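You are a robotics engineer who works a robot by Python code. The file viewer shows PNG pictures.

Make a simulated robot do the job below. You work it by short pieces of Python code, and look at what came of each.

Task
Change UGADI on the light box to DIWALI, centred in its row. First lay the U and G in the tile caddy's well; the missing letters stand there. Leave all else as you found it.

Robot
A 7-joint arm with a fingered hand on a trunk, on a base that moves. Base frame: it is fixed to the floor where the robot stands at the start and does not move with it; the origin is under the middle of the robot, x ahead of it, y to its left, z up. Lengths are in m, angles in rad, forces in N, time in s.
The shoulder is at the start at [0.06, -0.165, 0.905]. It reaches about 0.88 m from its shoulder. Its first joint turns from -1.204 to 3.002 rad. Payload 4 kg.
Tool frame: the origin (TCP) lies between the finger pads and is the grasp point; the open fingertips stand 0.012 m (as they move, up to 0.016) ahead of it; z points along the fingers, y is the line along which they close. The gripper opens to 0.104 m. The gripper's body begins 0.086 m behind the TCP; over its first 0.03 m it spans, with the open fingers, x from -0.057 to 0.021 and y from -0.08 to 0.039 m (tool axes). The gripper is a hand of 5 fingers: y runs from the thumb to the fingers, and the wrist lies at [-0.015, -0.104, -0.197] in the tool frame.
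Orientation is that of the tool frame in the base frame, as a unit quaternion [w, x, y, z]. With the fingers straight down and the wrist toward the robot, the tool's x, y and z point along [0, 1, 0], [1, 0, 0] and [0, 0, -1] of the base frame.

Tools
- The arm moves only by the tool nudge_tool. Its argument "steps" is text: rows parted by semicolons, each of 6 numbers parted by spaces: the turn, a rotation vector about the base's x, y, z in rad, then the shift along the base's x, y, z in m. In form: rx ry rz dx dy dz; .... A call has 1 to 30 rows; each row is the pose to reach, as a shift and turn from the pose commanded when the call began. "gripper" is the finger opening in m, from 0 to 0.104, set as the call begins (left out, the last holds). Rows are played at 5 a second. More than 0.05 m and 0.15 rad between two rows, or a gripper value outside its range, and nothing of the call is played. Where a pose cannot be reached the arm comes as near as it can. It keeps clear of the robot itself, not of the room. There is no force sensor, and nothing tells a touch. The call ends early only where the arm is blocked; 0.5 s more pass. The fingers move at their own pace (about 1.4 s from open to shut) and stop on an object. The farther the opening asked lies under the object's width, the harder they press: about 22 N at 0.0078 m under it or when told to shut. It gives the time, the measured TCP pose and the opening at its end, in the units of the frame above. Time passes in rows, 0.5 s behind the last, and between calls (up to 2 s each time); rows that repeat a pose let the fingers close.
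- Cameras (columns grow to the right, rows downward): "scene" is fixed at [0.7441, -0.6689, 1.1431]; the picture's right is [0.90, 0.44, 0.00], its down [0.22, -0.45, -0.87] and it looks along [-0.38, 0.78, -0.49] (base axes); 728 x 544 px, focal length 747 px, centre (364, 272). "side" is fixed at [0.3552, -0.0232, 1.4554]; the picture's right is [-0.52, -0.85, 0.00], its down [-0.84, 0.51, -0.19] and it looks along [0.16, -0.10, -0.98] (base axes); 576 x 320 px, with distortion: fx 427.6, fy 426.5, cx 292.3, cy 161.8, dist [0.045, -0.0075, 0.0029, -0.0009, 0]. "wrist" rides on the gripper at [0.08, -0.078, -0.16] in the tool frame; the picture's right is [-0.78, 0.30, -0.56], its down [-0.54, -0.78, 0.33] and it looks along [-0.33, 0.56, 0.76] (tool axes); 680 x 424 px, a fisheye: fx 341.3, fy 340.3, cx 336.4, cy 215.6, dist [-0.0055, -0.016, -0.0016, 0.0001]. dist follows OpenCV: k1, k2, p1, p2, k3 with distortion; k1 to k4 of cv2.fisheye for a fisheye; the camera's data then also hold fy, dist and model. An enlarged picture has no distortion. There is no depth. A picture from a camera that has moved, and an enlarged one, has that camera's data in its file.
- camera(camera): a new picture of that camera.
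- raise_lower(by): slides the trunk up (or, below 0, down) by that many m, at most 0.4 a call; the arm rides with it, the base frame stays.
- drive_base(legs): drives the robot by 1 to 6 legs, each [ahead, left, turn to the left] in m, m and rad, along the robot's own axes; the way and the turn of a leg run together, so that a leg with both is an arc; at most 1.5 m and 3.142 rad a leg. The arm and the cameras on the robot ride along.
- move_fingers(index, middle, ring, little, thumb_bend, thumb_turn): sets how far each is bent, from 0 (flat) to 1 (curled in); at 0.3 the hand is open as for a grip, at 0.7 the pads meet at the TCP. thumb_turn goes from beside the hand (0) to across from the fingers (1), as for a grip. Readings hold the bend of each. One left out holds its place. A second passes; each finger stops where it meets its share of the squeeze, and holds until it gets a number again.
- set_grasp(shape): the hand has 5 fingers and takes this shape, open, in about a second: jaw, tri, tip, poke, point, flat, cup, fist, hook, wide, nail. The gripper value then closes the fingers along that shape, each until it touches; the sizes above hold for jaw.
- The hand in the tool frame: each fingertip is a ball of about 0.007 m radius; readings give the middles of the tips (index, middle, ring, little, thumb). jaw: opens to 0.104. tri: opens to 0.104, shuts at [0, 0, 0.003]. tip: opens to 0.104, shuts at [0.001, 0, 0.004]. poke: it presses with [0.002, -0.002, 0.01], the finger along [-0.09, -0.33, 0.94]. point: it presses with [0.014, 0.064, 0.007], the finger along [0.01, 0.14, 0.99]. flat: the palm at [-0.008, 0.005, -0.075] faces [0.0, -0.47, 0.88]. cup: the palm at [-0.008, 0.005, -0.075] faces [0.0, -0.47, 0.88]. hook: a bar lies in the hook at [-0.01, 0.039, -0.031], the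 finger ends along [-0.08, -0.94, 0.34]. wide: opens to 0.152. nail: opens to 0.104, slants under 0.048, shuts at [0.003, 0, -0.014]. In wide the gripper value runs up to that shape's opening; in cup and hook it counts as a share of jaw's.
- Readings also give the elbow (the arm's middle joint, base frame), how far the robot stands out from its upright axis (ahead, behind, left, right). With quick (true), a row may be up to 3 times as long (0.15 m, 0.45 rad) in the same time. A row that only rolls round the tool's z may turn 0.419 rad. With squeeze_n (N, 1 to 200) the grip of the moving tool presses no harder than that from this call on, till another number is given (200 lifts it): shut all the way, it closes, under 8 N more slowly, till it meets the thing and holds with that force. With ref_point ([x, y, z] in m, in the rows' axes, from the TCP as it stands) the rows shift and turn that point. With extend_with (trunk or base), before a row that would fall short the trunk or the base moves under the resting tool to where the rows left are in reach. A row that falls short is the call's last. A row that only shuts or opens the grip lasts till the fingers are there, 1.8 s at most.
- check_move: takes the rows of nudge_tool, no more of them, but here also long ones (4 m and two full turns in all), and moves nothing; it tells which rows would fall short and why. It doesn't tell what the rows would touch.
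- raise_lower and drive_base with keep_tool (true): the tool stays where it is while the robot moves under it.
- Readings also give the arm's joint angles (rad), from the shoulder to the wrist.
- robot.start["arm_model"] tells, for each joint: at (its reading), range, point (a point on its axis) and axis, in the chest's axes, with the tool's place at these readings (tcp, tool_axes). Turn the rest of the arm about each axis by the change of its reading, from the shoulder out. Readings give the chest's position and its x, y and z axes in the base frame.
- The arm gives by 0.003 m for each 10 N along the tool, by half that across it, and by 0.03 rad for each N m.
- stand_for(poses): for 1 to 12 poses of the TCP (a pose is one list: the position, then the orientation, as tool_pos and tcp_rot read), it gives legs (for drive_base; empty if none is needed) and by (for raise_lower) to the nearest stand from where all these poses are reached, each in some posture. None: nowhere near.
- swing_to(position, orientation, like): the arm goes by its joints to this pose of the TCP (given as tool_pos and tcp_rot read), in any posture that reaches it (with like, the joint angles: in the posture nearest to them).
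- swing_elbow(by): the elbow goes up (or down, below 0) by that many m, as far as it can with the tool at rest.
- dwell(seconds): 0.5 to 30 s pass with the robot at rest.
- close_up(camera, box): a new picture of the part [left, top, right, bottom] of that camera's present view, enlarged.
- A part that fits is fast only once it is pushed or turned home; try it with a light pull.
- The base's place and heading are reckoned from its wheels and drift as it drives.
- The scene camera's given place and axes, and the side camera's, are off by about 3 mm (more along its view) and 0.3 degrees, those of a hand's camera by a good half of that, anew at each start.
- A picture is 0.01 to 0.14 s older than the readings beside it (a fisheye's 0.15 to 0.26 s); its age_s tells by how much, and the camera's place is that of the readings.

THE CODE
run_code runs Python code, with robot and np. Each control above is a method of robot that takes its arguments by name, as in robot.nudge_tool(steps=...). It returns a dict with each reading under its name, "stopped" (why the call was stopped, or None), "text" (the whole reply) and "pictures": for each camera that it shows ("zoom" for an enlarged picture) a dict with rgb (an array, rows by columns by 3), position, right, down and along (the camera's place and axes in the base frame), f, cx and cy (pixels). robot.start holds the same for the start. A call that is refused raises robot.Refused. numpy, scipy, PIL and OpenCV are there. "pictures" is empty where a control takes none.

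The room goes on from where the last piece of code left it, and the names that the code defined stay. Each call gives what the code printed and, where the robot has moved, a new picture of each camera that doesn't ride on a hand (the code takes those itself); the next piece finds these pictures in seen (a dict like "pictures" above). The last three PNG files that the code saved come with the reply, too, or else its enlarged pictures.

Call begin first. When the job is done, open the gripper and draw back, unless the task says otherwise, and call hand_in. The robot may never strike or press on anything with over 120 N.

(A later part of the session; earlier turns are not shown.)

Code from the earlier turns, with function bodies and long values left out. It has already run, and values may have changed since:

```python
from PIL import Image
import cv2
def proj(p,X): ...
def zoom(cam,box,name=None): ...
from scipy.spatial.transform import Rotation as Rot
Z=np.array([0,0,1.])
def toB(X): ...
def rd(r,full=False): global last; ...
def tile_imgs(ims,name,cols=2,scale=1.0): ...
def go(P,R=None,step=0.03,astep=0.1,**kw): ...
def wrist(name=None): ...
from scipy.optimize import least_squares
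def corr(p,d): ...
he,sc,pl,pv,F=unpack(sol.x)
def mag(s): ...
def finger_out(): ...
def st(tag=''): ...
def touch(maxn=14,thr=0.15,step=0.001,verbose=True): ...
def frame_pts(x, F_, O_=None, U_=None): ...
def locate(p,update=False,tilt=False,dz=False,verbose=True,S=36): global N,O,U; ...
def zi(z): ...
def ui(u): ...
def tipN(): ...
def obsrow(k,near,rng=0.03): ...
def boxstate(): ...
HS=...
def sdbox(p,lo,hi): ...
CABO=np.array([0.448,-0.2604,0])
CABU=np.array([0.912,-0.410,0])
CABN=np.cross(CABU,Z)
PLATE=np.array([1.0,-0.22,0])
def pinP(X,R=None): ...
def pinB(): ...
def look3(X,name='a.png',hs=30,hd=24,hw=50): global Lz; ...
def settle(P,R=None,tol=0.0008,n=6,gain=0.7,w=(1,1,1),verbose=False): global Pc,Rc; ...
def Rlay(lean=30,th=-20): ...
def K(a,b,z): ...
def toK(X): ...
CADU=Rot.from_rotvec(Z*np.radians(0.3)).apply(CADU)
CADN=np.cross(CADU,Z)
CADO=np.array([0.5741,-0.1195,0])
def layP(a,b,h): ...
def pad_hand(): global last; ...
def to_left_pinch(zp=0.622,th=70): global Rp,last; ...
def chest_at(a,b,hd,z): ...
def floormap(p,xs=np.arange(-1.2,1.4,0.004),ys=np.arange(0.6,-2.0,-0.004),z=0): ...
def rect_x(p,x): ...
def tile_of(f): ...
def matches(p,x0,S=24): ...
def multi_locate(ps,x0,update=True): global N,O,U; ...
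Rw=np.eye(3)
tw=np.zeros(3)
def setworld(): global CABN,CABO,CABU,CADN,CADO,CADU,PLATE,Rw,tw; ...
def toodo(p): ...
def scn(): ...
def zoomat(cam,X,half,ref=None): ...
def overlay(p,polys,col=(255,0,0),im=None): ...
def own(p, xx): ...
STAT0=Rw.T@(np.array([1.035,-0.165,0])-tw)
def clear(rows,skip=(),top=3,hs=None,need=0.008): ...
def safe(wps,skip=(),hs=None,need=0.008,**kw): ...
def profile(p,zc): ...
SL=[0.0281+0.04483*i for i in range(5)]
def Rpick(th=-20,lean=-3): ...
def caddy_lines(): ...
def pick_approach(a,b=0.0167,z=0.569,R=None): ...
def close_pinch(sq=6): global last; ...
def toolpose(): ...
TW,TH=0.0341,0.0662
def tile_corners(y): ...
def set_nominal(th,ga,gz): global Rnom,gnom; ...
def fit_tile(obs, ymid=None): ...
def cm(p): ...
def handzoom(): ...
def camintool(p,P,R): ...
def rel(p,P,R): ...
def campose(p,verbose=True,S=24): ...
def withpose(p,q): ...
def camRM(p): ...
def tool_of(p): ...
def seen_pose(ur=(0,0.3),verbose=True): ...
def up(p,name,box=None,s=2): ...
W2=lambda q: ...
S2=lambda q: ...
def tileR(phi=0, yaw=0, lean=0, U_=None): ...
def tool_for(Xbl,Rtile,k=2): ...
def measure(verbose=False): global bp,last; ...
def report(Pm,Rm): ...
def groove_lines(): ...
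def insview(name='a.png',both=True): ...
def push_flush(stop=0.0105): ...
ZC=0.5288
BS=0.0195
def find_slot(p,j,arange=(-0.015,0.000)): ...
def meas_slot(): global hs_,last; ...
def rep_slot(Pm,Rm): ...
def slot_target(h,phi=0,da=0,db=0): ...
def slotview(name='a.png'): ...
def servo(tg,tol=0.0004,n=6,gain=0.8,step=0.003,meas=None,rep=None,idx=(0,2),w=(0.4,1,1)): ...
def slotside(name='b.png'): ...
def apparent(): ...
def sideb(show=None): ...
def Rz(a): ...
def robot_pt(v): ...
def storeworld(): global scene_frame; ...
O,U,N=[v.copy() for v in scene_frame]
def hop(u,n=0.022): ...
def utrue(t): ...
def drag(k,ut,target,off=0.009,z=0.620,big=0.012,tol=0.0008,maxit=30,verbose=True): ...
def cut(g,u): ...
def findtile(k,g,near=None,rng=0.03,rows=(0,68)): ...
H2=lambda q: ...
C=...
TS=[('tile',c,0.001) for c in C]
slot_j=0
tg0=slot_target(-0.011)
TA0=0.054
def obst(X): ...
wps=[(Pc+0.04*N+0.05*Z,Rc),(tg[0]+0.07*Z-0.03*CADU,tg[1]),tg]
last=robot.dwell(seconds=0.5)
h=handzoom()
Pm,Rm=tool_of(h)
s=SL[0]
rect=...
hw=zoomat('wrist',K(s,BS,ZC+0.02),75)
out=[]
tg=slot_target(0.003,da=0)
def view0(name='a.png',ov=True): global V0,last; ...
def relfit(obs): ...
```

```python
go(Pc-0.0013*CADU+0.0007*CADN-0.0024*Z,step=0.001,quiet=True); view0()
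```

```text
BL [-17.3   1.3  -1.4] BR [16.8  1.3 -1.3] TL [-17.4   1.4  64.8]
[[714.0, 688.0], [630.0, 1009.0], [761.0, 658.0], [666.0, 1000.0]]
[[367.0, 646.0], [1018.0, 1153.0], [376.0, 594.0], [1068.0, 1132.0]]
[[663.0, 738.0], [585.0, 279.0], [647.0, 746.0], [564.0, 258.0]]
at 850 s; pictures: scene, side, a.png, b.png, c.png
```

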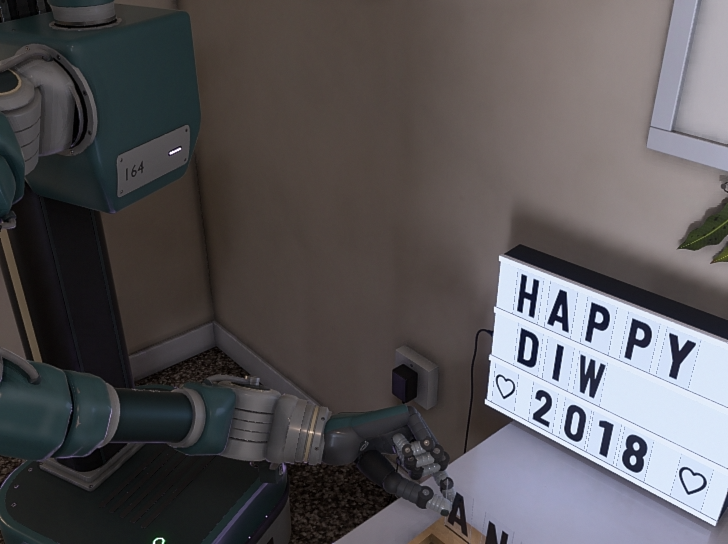

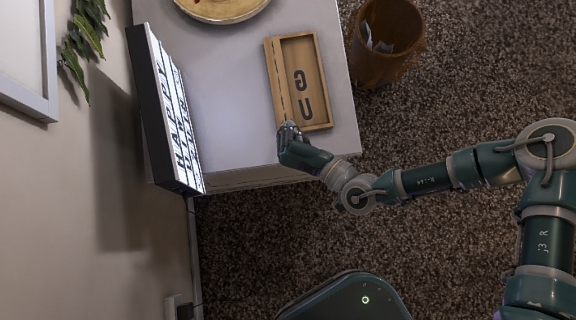

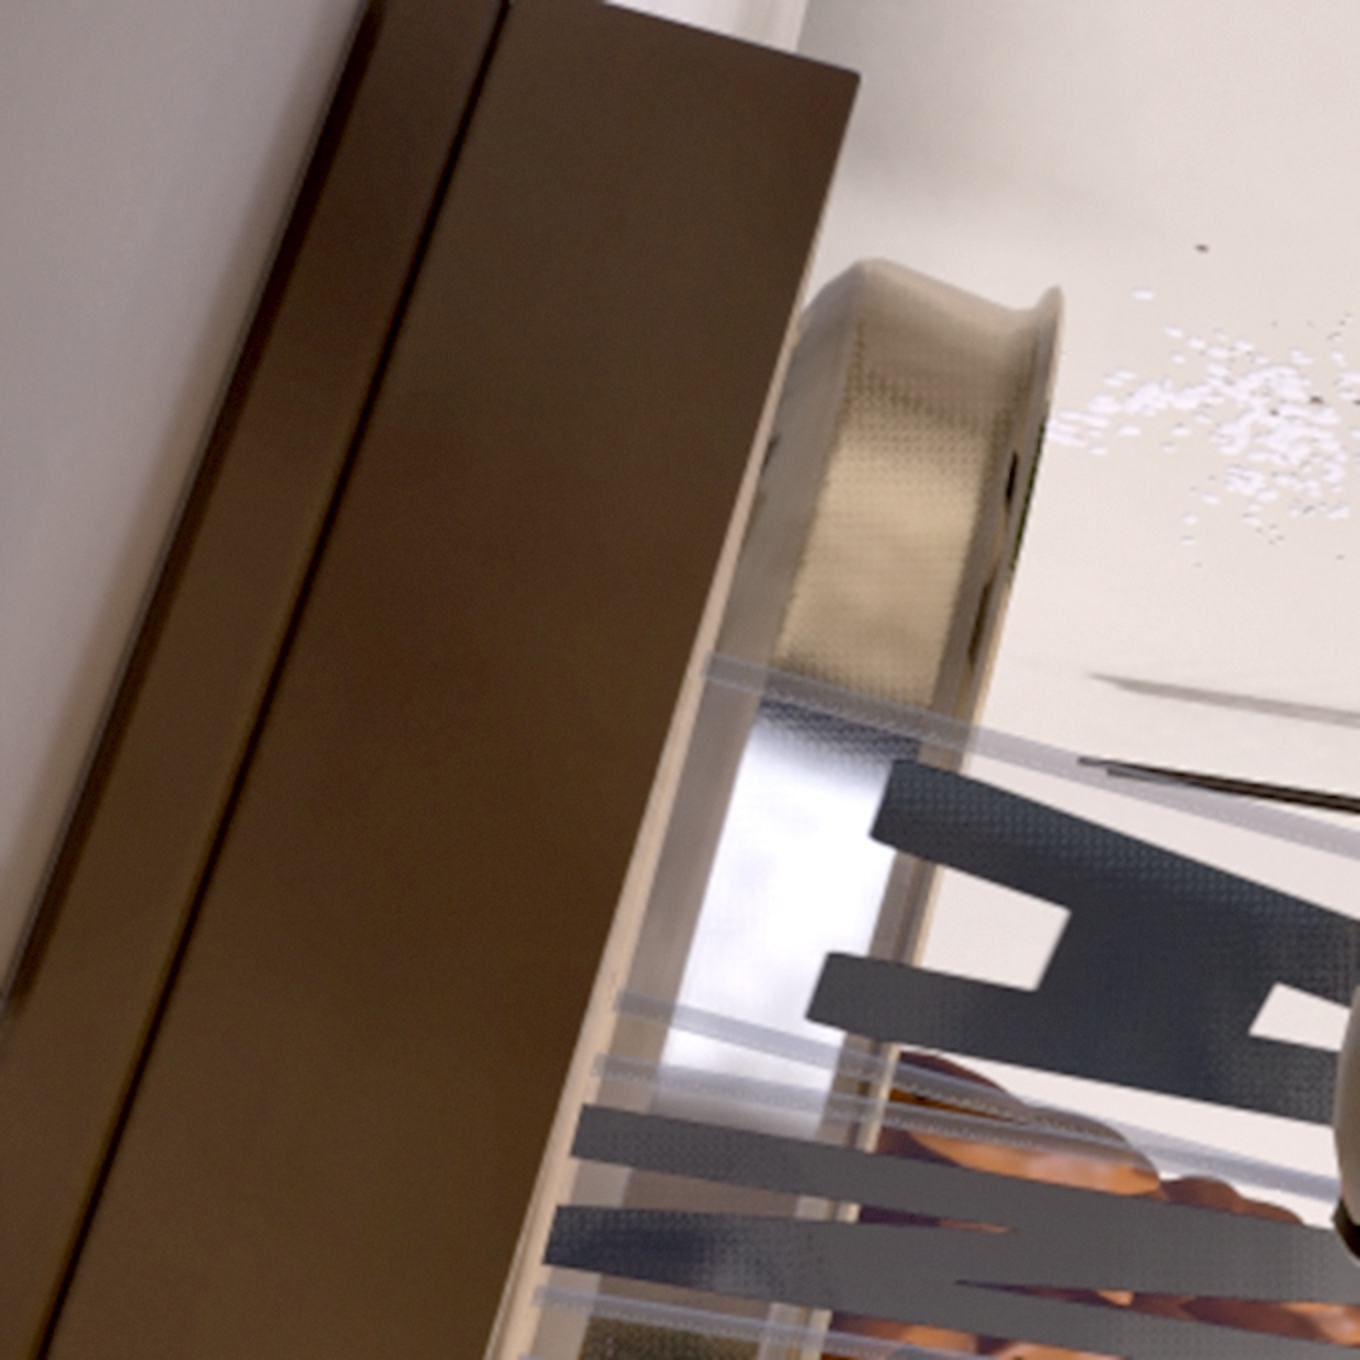

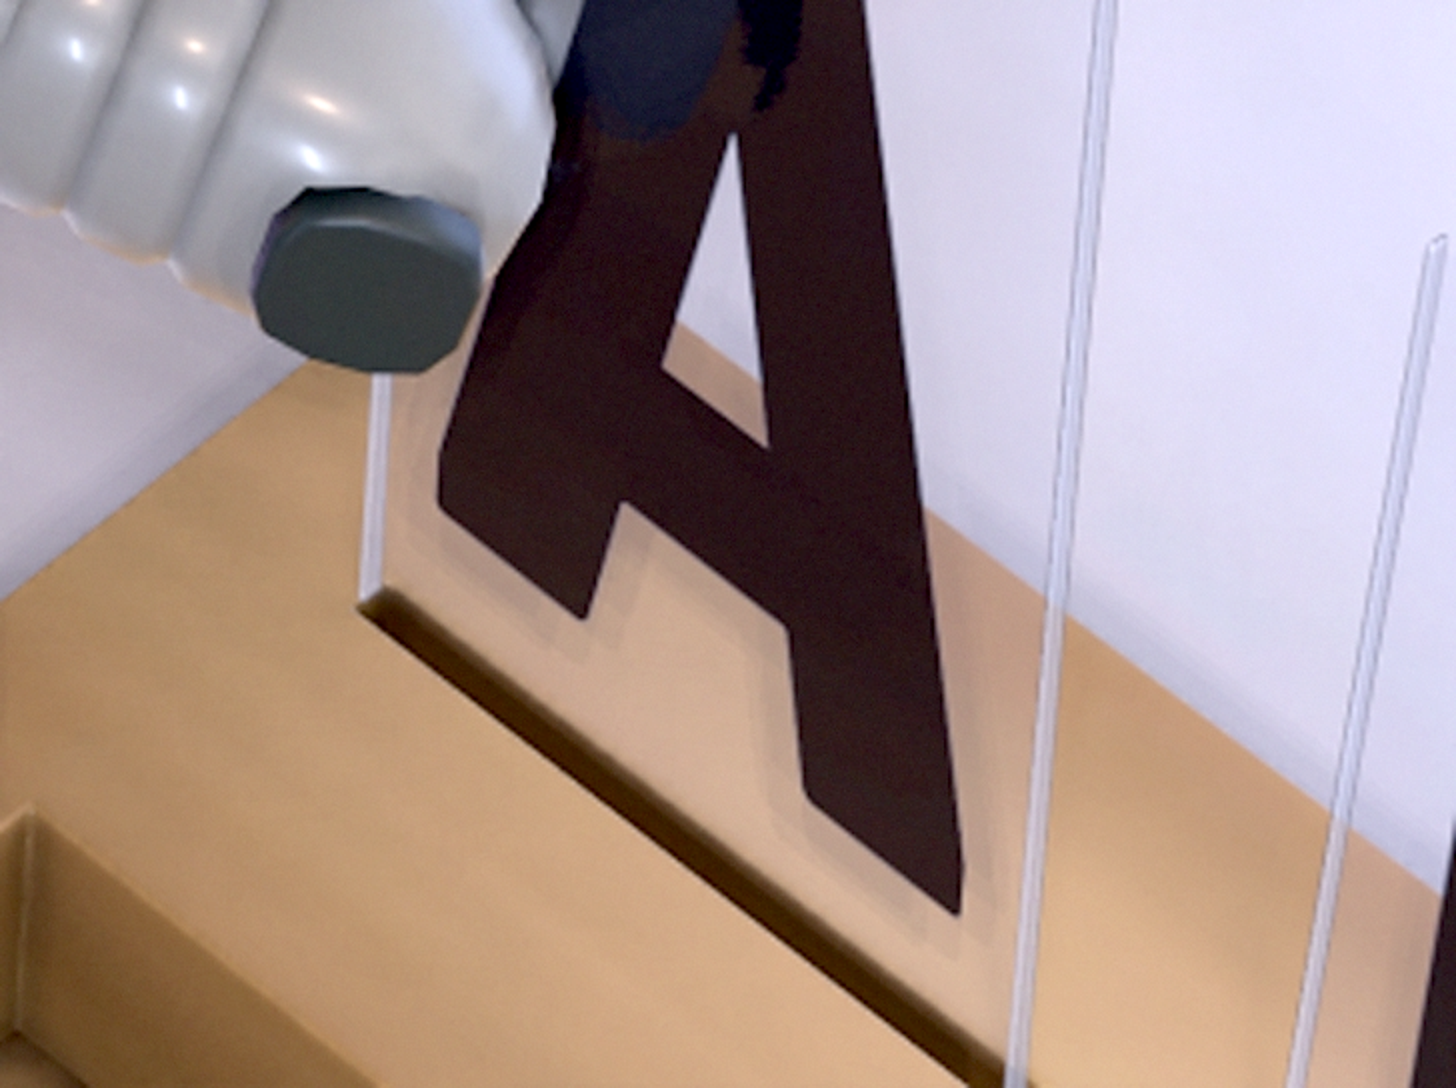

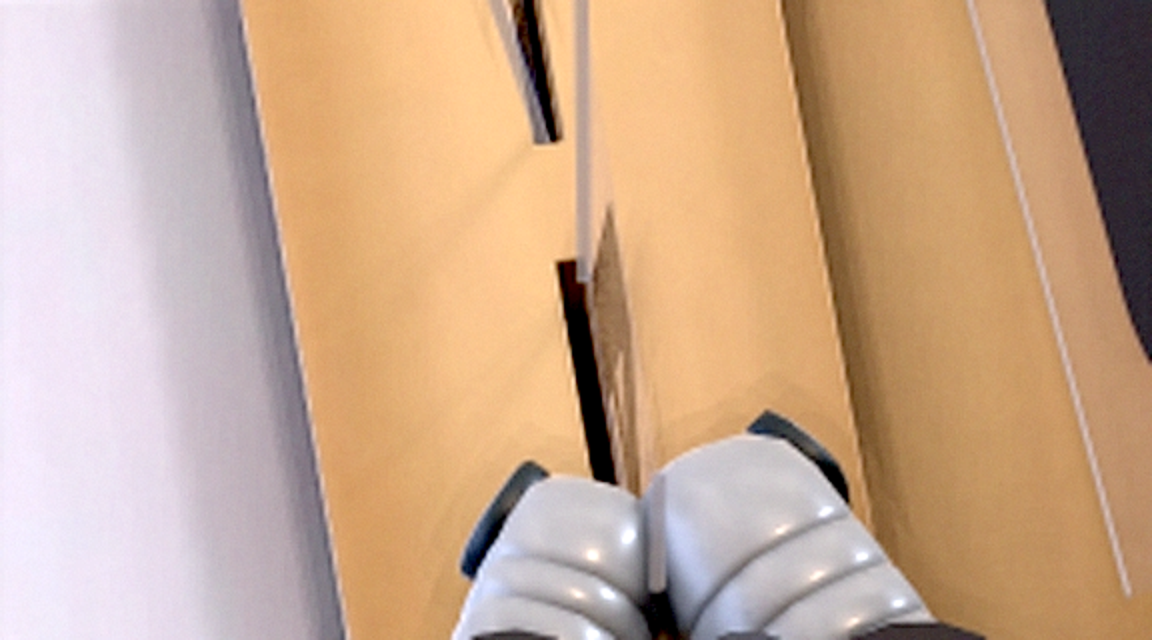

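```python
y=relfit([(V0[0],{'BL':(706,666),'BR':(620,998),'SL':(699,650),'SR':(608,1008)}),(V0[1],{'BL':(369,597),'SL':(372,597)}),(V0[2],{'BR':(584,280),'SR':(570,261)})])
go(Pc+0.0003*CADU-0.0004*CADN+0.0002*Z,step=0.001,quiet=True); view0()
```

```text
rms 0.61 mid [-0.89  0.42  0.4 ] rot(right,back,up) [ 0.    0.01 -0.14] {'BL': [-17.9, 0.4, 0.4], 'BR': [16.2, 0.5, 0.4]}
  BL [-17.4  -0.4   0.9] BR [16.7 -0.4  1. ] TL [-17.5  -0.2  67.1]
[[714.0, 688.0], [630.0, 1009.0], [688.0, 682.0], [603.0, 1023.0]]
[[395.0, 583.0], [1048.0, 1088.0], [376.0, 594.0], [1068.0, 1132.0]]
[[640.0, 734.0], [562.0, 274.0], [647.0, 746.0], [564.0, 258.0]]
at 850 s; pictures: scene, side, a.png, b.png, c.png
```

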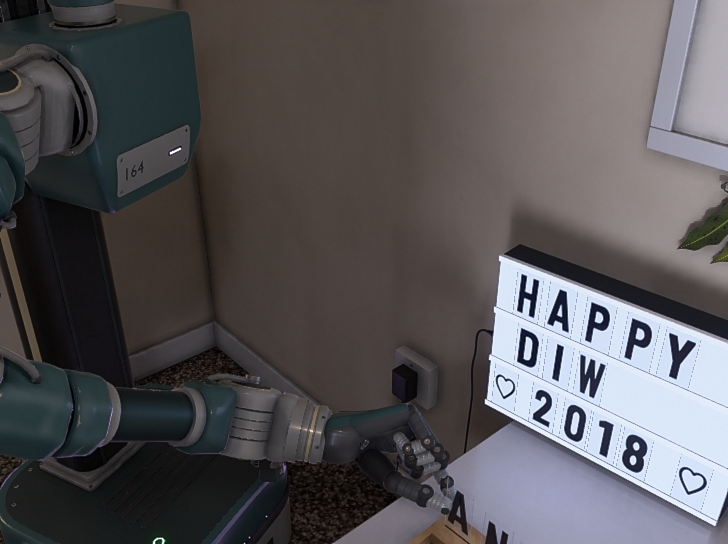

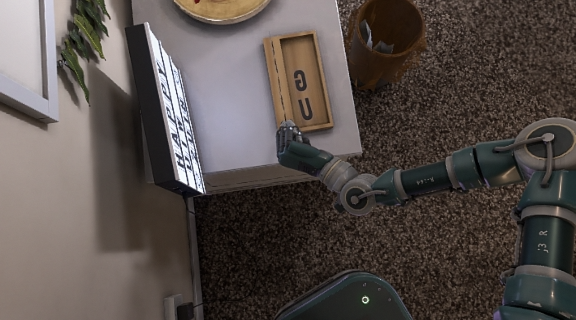

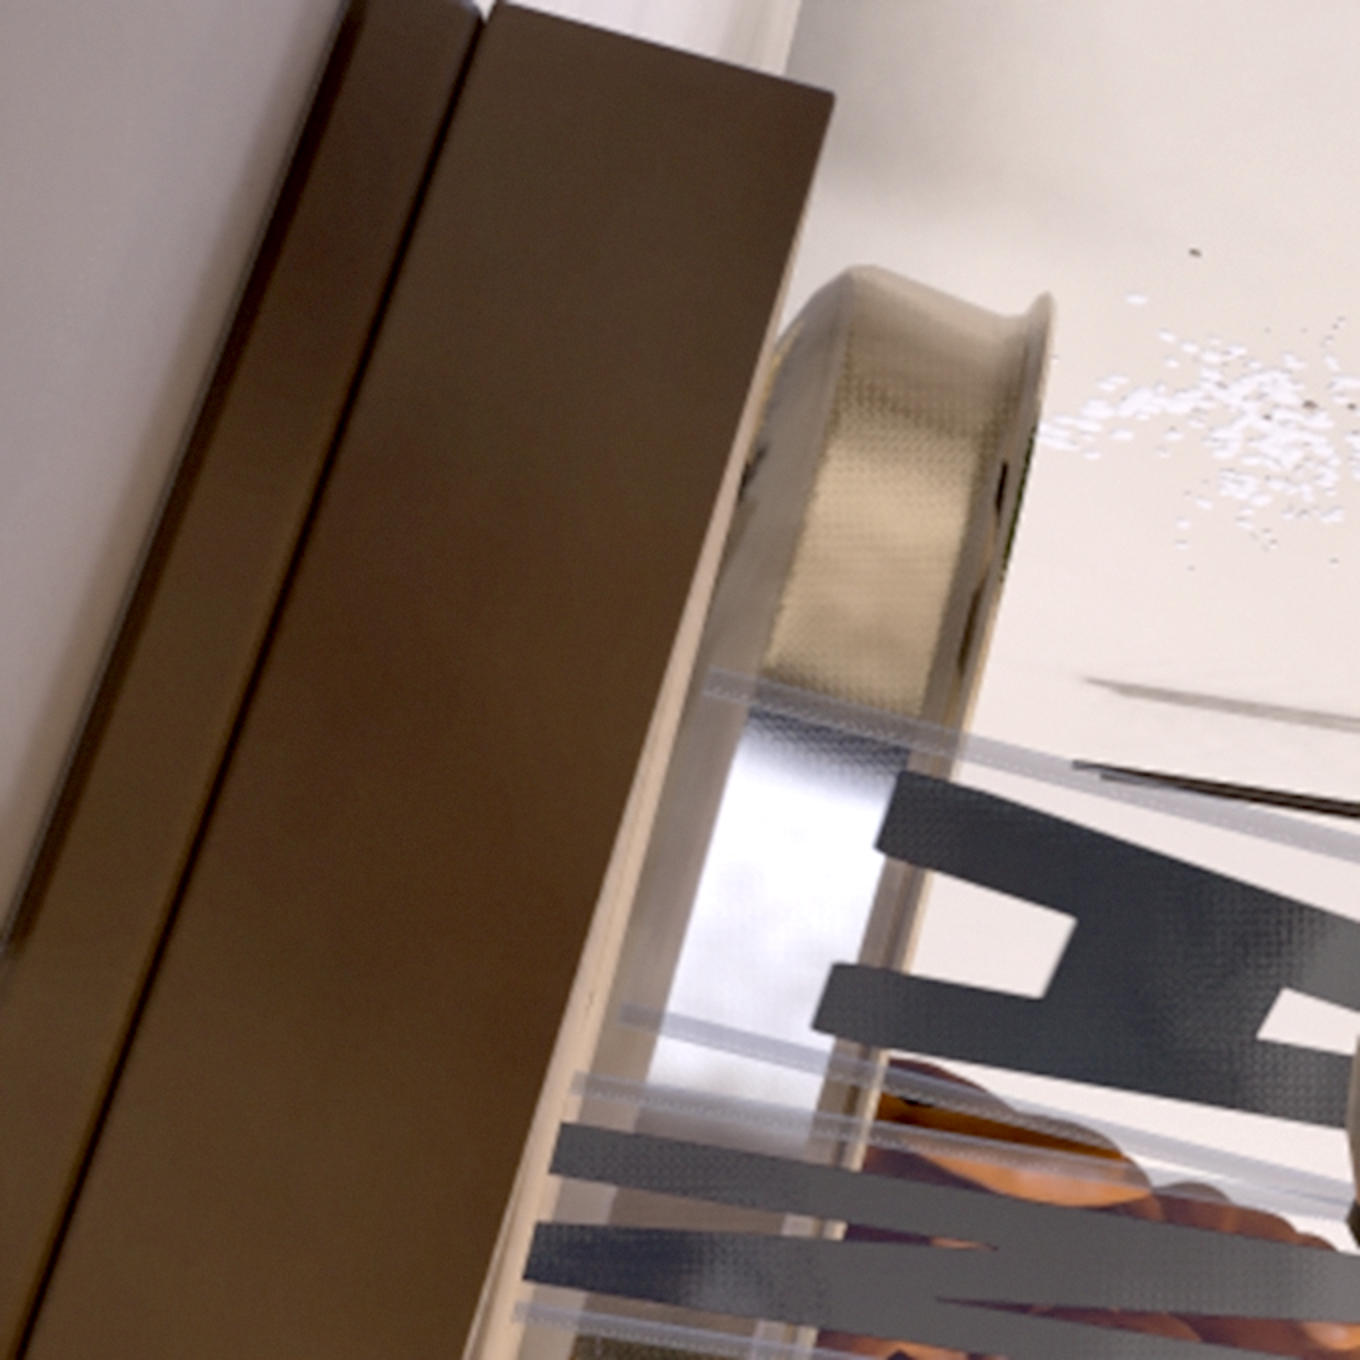

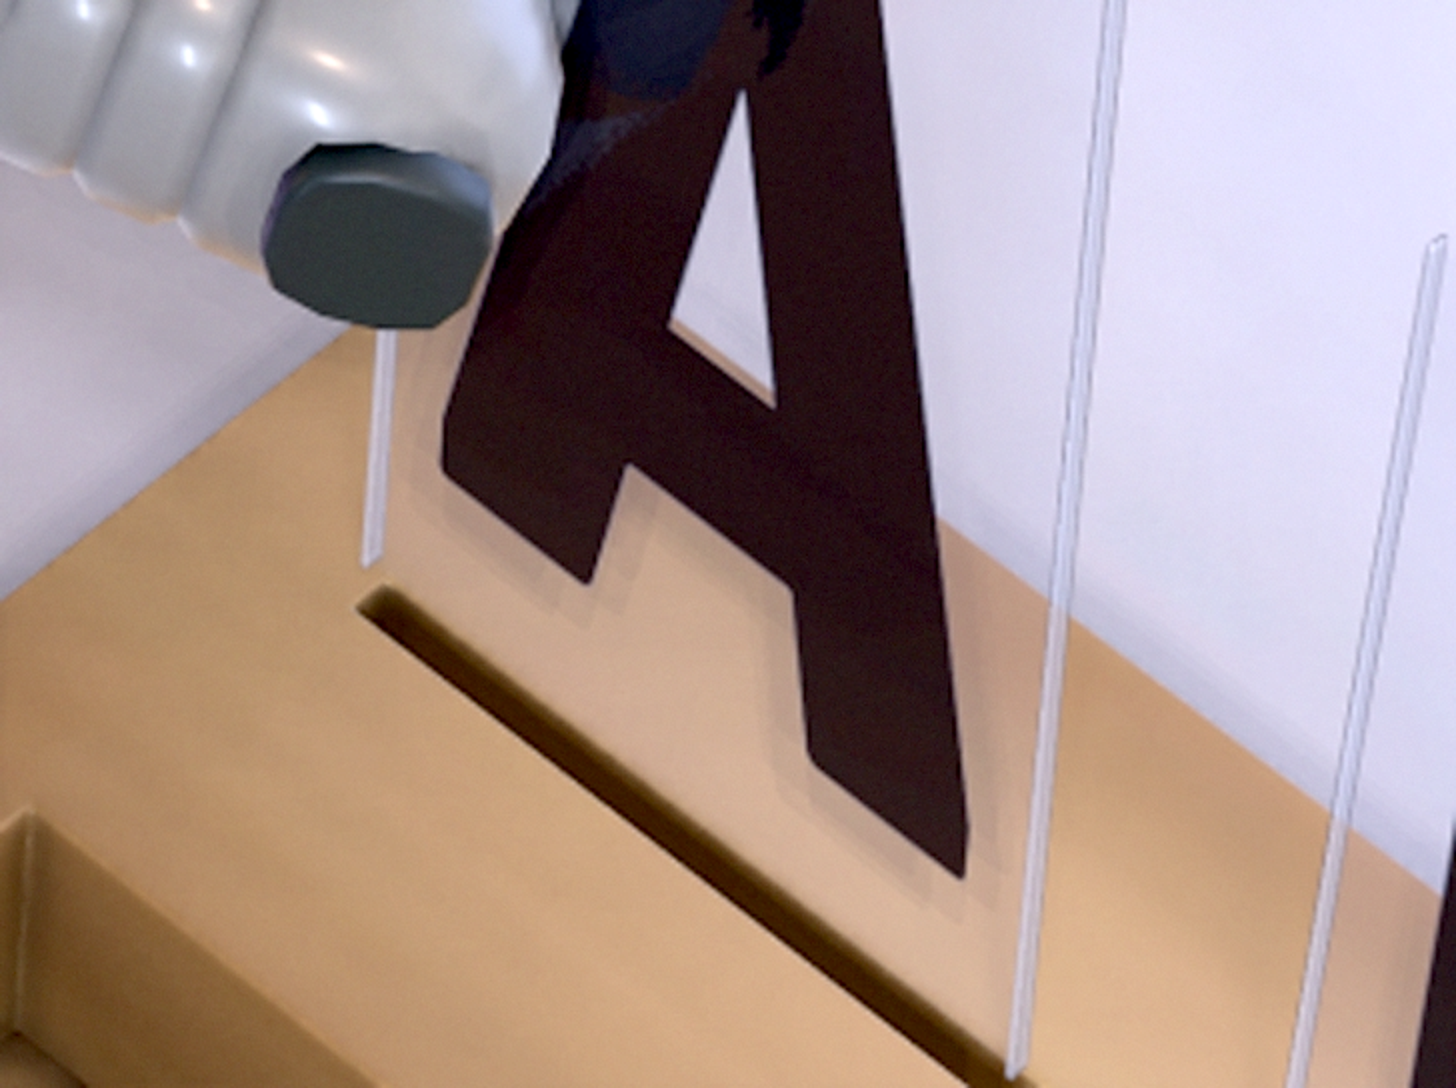

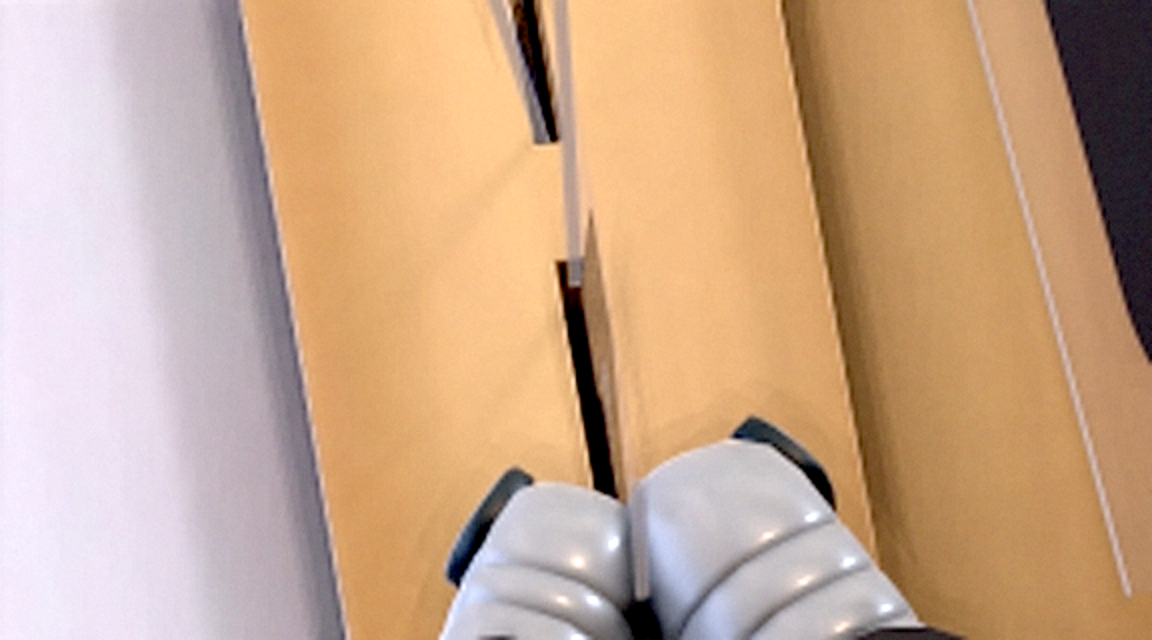

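```python
y=relfit([(V0[0],{'BL':(710,683),'BR':(624,1012),'SL':(672,680),'SR':(583,1025)}),(V0[1],{'BL':(372,562),'BR':(1016,1075),'SL':(372,597)}),(V0[2],{'BR':(574,284),'SR':(570,261)})])
def pivot(k,deg,shift=np.zeros(3),axis=None,**kw):
    axis=-CADN if axis is None else axis
    X=Pc+Rc@C[k]; Q=Rot.from_rotvec(axis*np.radians(deg)).as_matrix(); go(X+Q@(Pc-X)+shift,Q@Rc,step=0.002,astep=0.02,quiet=True)
pivot(3,4)
def view1():
    global last,V0
    last=robot.dwell(seconds=0.5); s=SL[0]
    hw=corr(zoom('wrist',[235,222,305,292]),he); V0=[hw,zoomat('scene',K(s,BS,ZC+0.008),28),zoomat('side',K(s+0.012,BS,ZC+0.005),12)]
    rep_slot(*tool_of(hw)); out=[]
    for p_ in V0:
        im=p_['rgb'].astype(float); lo,hi=np.percentile(im,[1,99]); out.append((np.clip((im-lo)/(hi-lo),0,1)**0.7*255).astype(np.uint8))
    c=np.zeros((544,1700,3),np.uint8); c[:,:420]=out[0][136:680,200:620]; c[:,420:1148]=out[1]; c[:,1148:1700]=cv2.resize(out[2][0:272,150:426],(552,544),interpolation=cv2.INTER_CUBIC)
    Image.fromarray(c).save('a.png')
view1()
```

```text
rms 0.42 mid [-1.36 -0.08  1.43] rot(right,back,up) [ 0.    0.11 -0.48] {'BL': [-18.4, -0.2, 1.5], 'BR': [15.7, 0.1, 1.4]}
  BL [-17.2   0.6   0.7] BR [16.9  0.6 -1.7] TL [-12.4   0.3  66.8]
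at 853 s; pictures: scene, side, a.png
```

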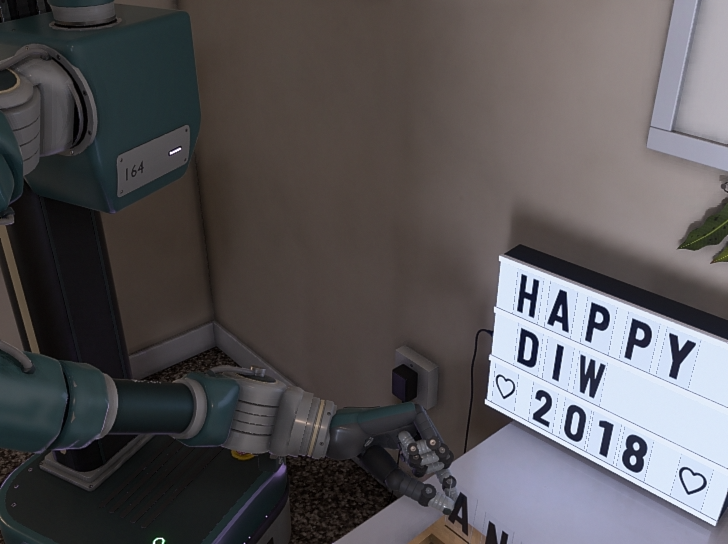

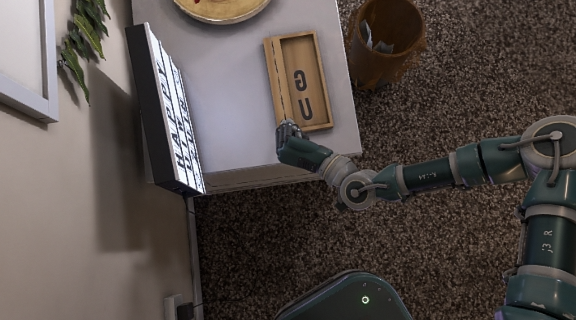

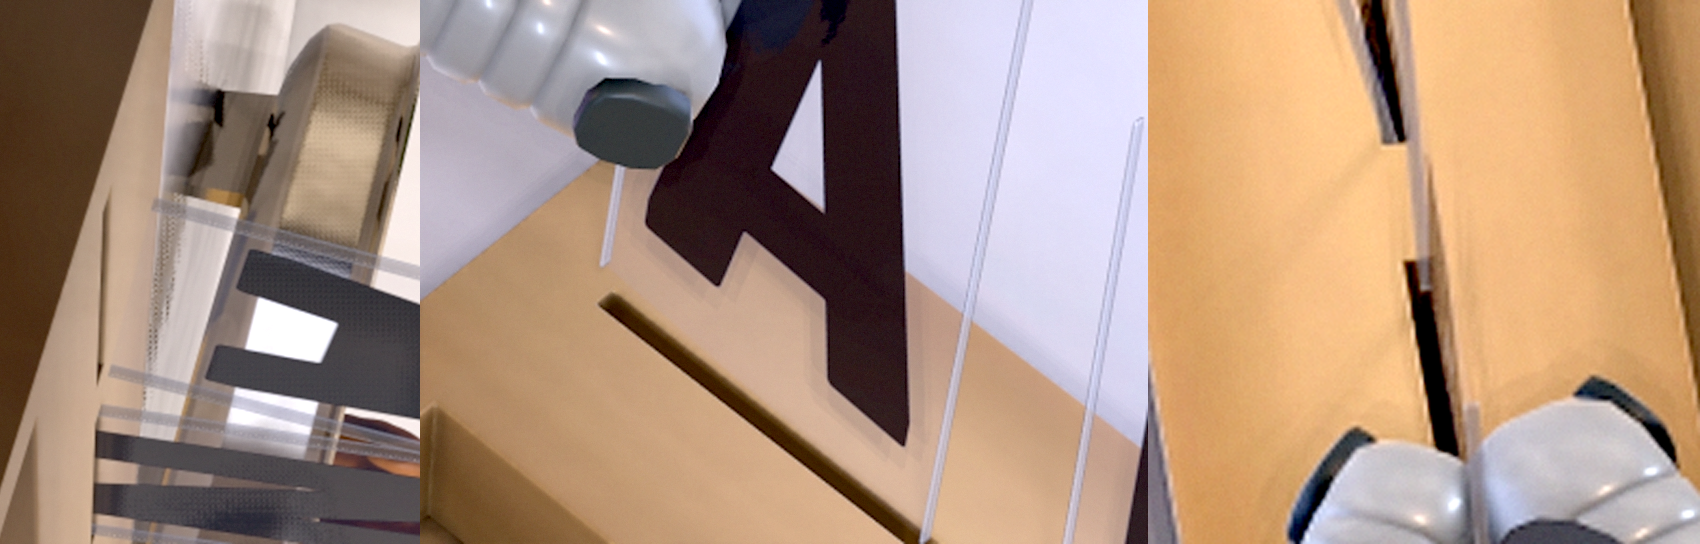

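```python
go(Pc-0.002*Z-0.0003*CADN,step=0.0007,quiet=True); view1()
```

```text
BL [-17.   -0.6   0.8] BR [17.  -0.6 -1.6] TL [-12.3  -0.8  66.9]
at 854 s; pictures: scene, side, a.png
```

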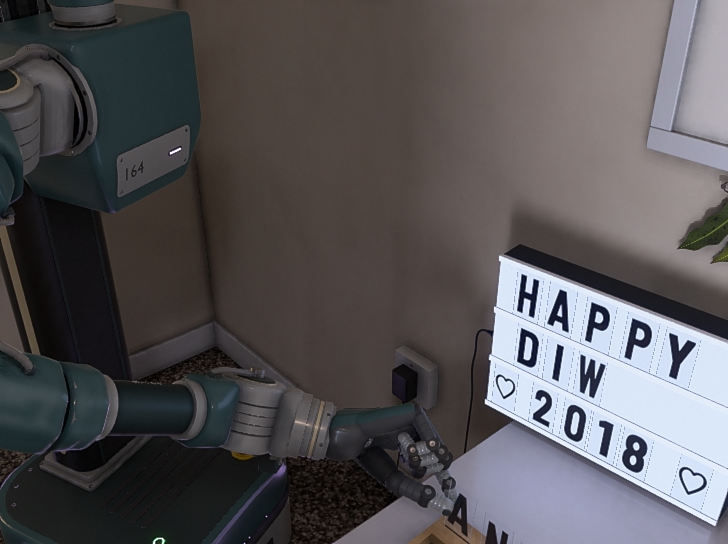

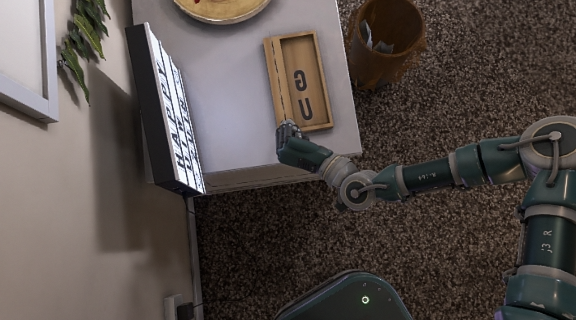

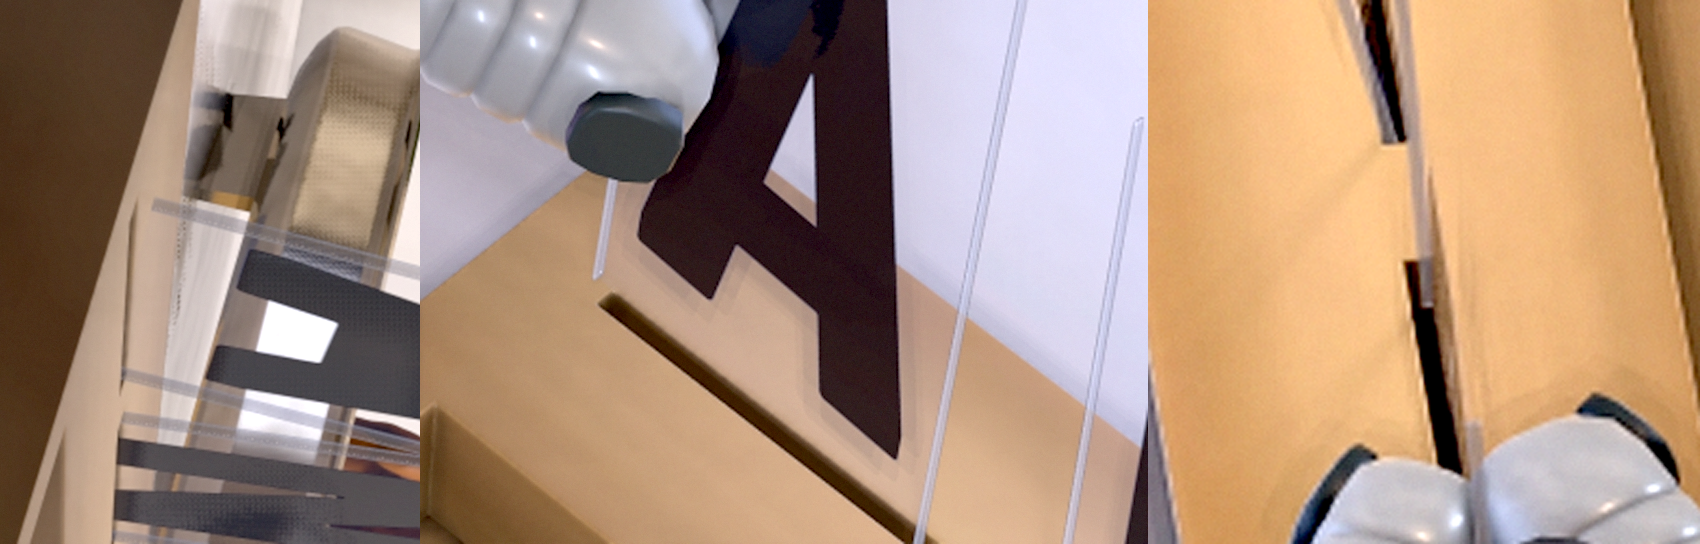

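```python
go(Pc+0.0021*CADU-0.0003*Z,step=0.0007,quiet=True); view1()
```

```text
BL [-15.3   0.5   0.2] BR [18.7  0.5 -2.2] TL [-10.6   0.4  66.3]
at 856 s; pictures: scene, side, a.png
```

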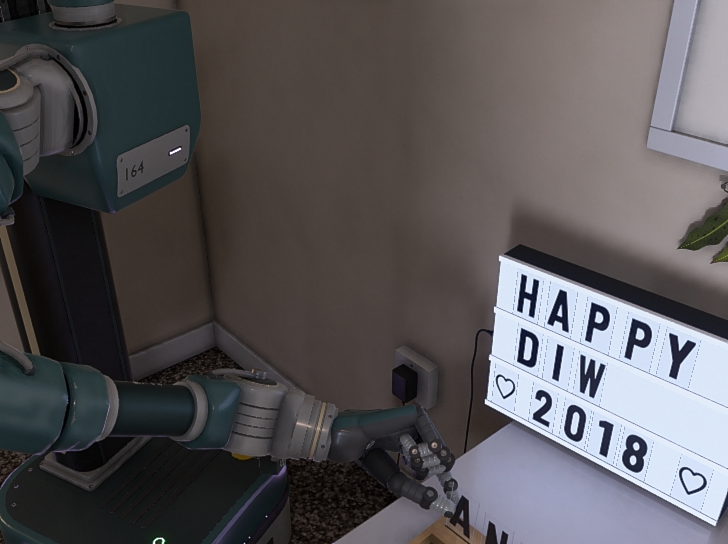

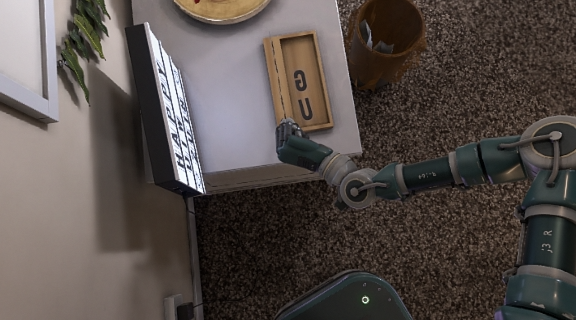

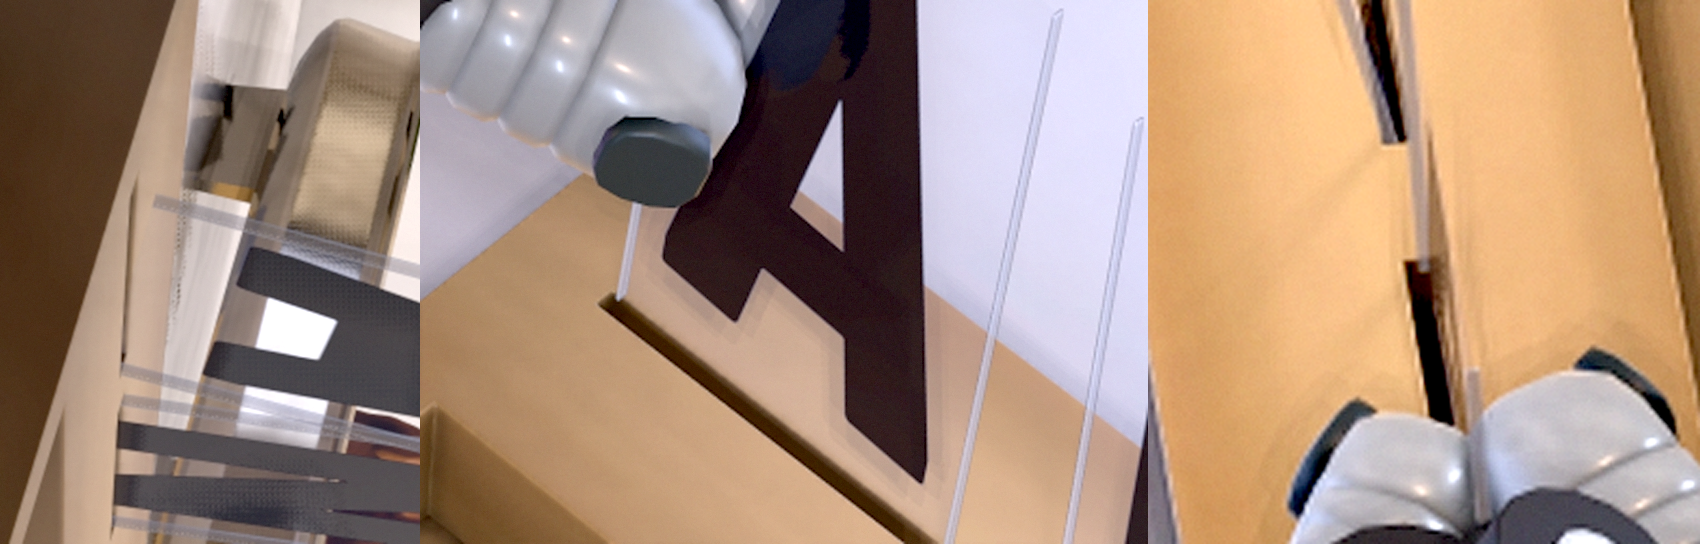

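```python
pivot(3,-4,shift=-0.0004*CADN-0.0004*CADU-0.0007*Z); view1()
```

```text
BL [-15.3  -0.   -3.3] BR [18.8 -0.  -3.2] TL [-15.3  -0.1  62.9]
at 858 s; pictures: scene, side, a.png
```

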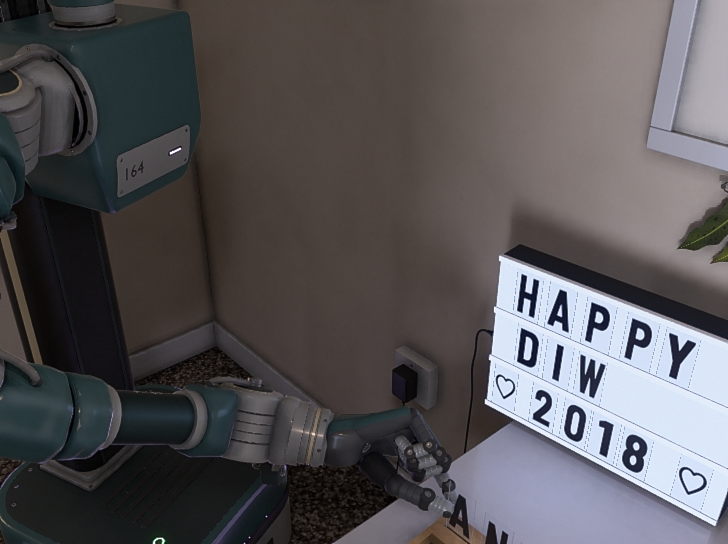

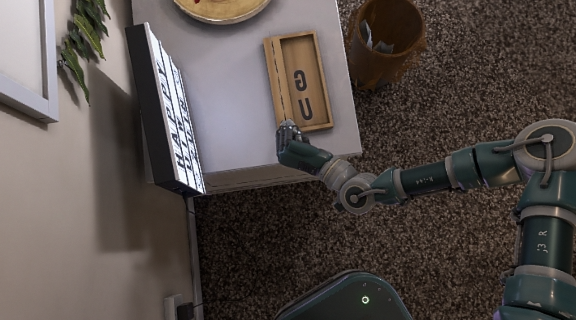

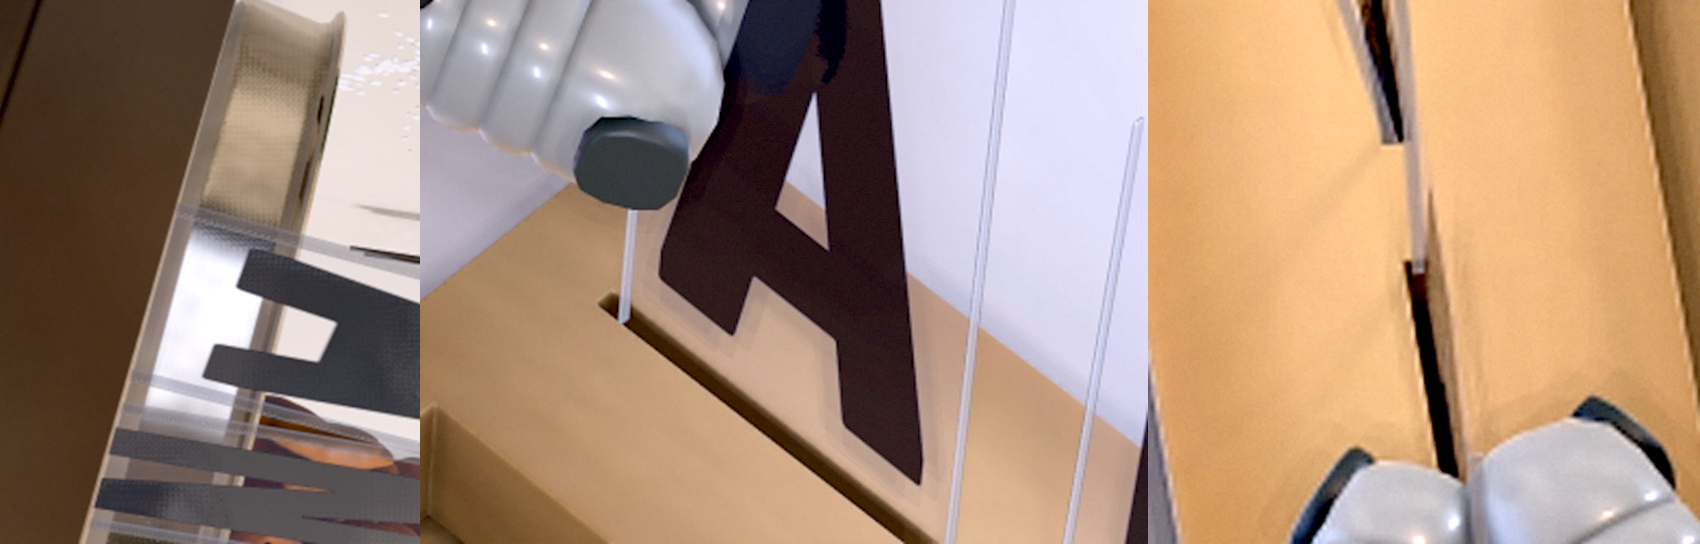

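```python
go(Pc-0.0085*Z-0.0007*CADU,step=0.0015,quiet=True); view1(); Image.open('a.png').save('b.png')
go(Pc-0.0012*CADN-0.0005*Z,step=0.001,quiet=True); view1()
```

```text
BL [-15.4  -0.5 -12.2] BR [ 18.7  -0.6 -12.2] TL [-15.4  -0.5  54. ]
  BL [-16.6   0.4 -13.4] BR [ 17.5   0.4 -13.4] TL [-16.5   0.5  52.8]
at 861 s; pictures: scene, side, b.png, a.png
```

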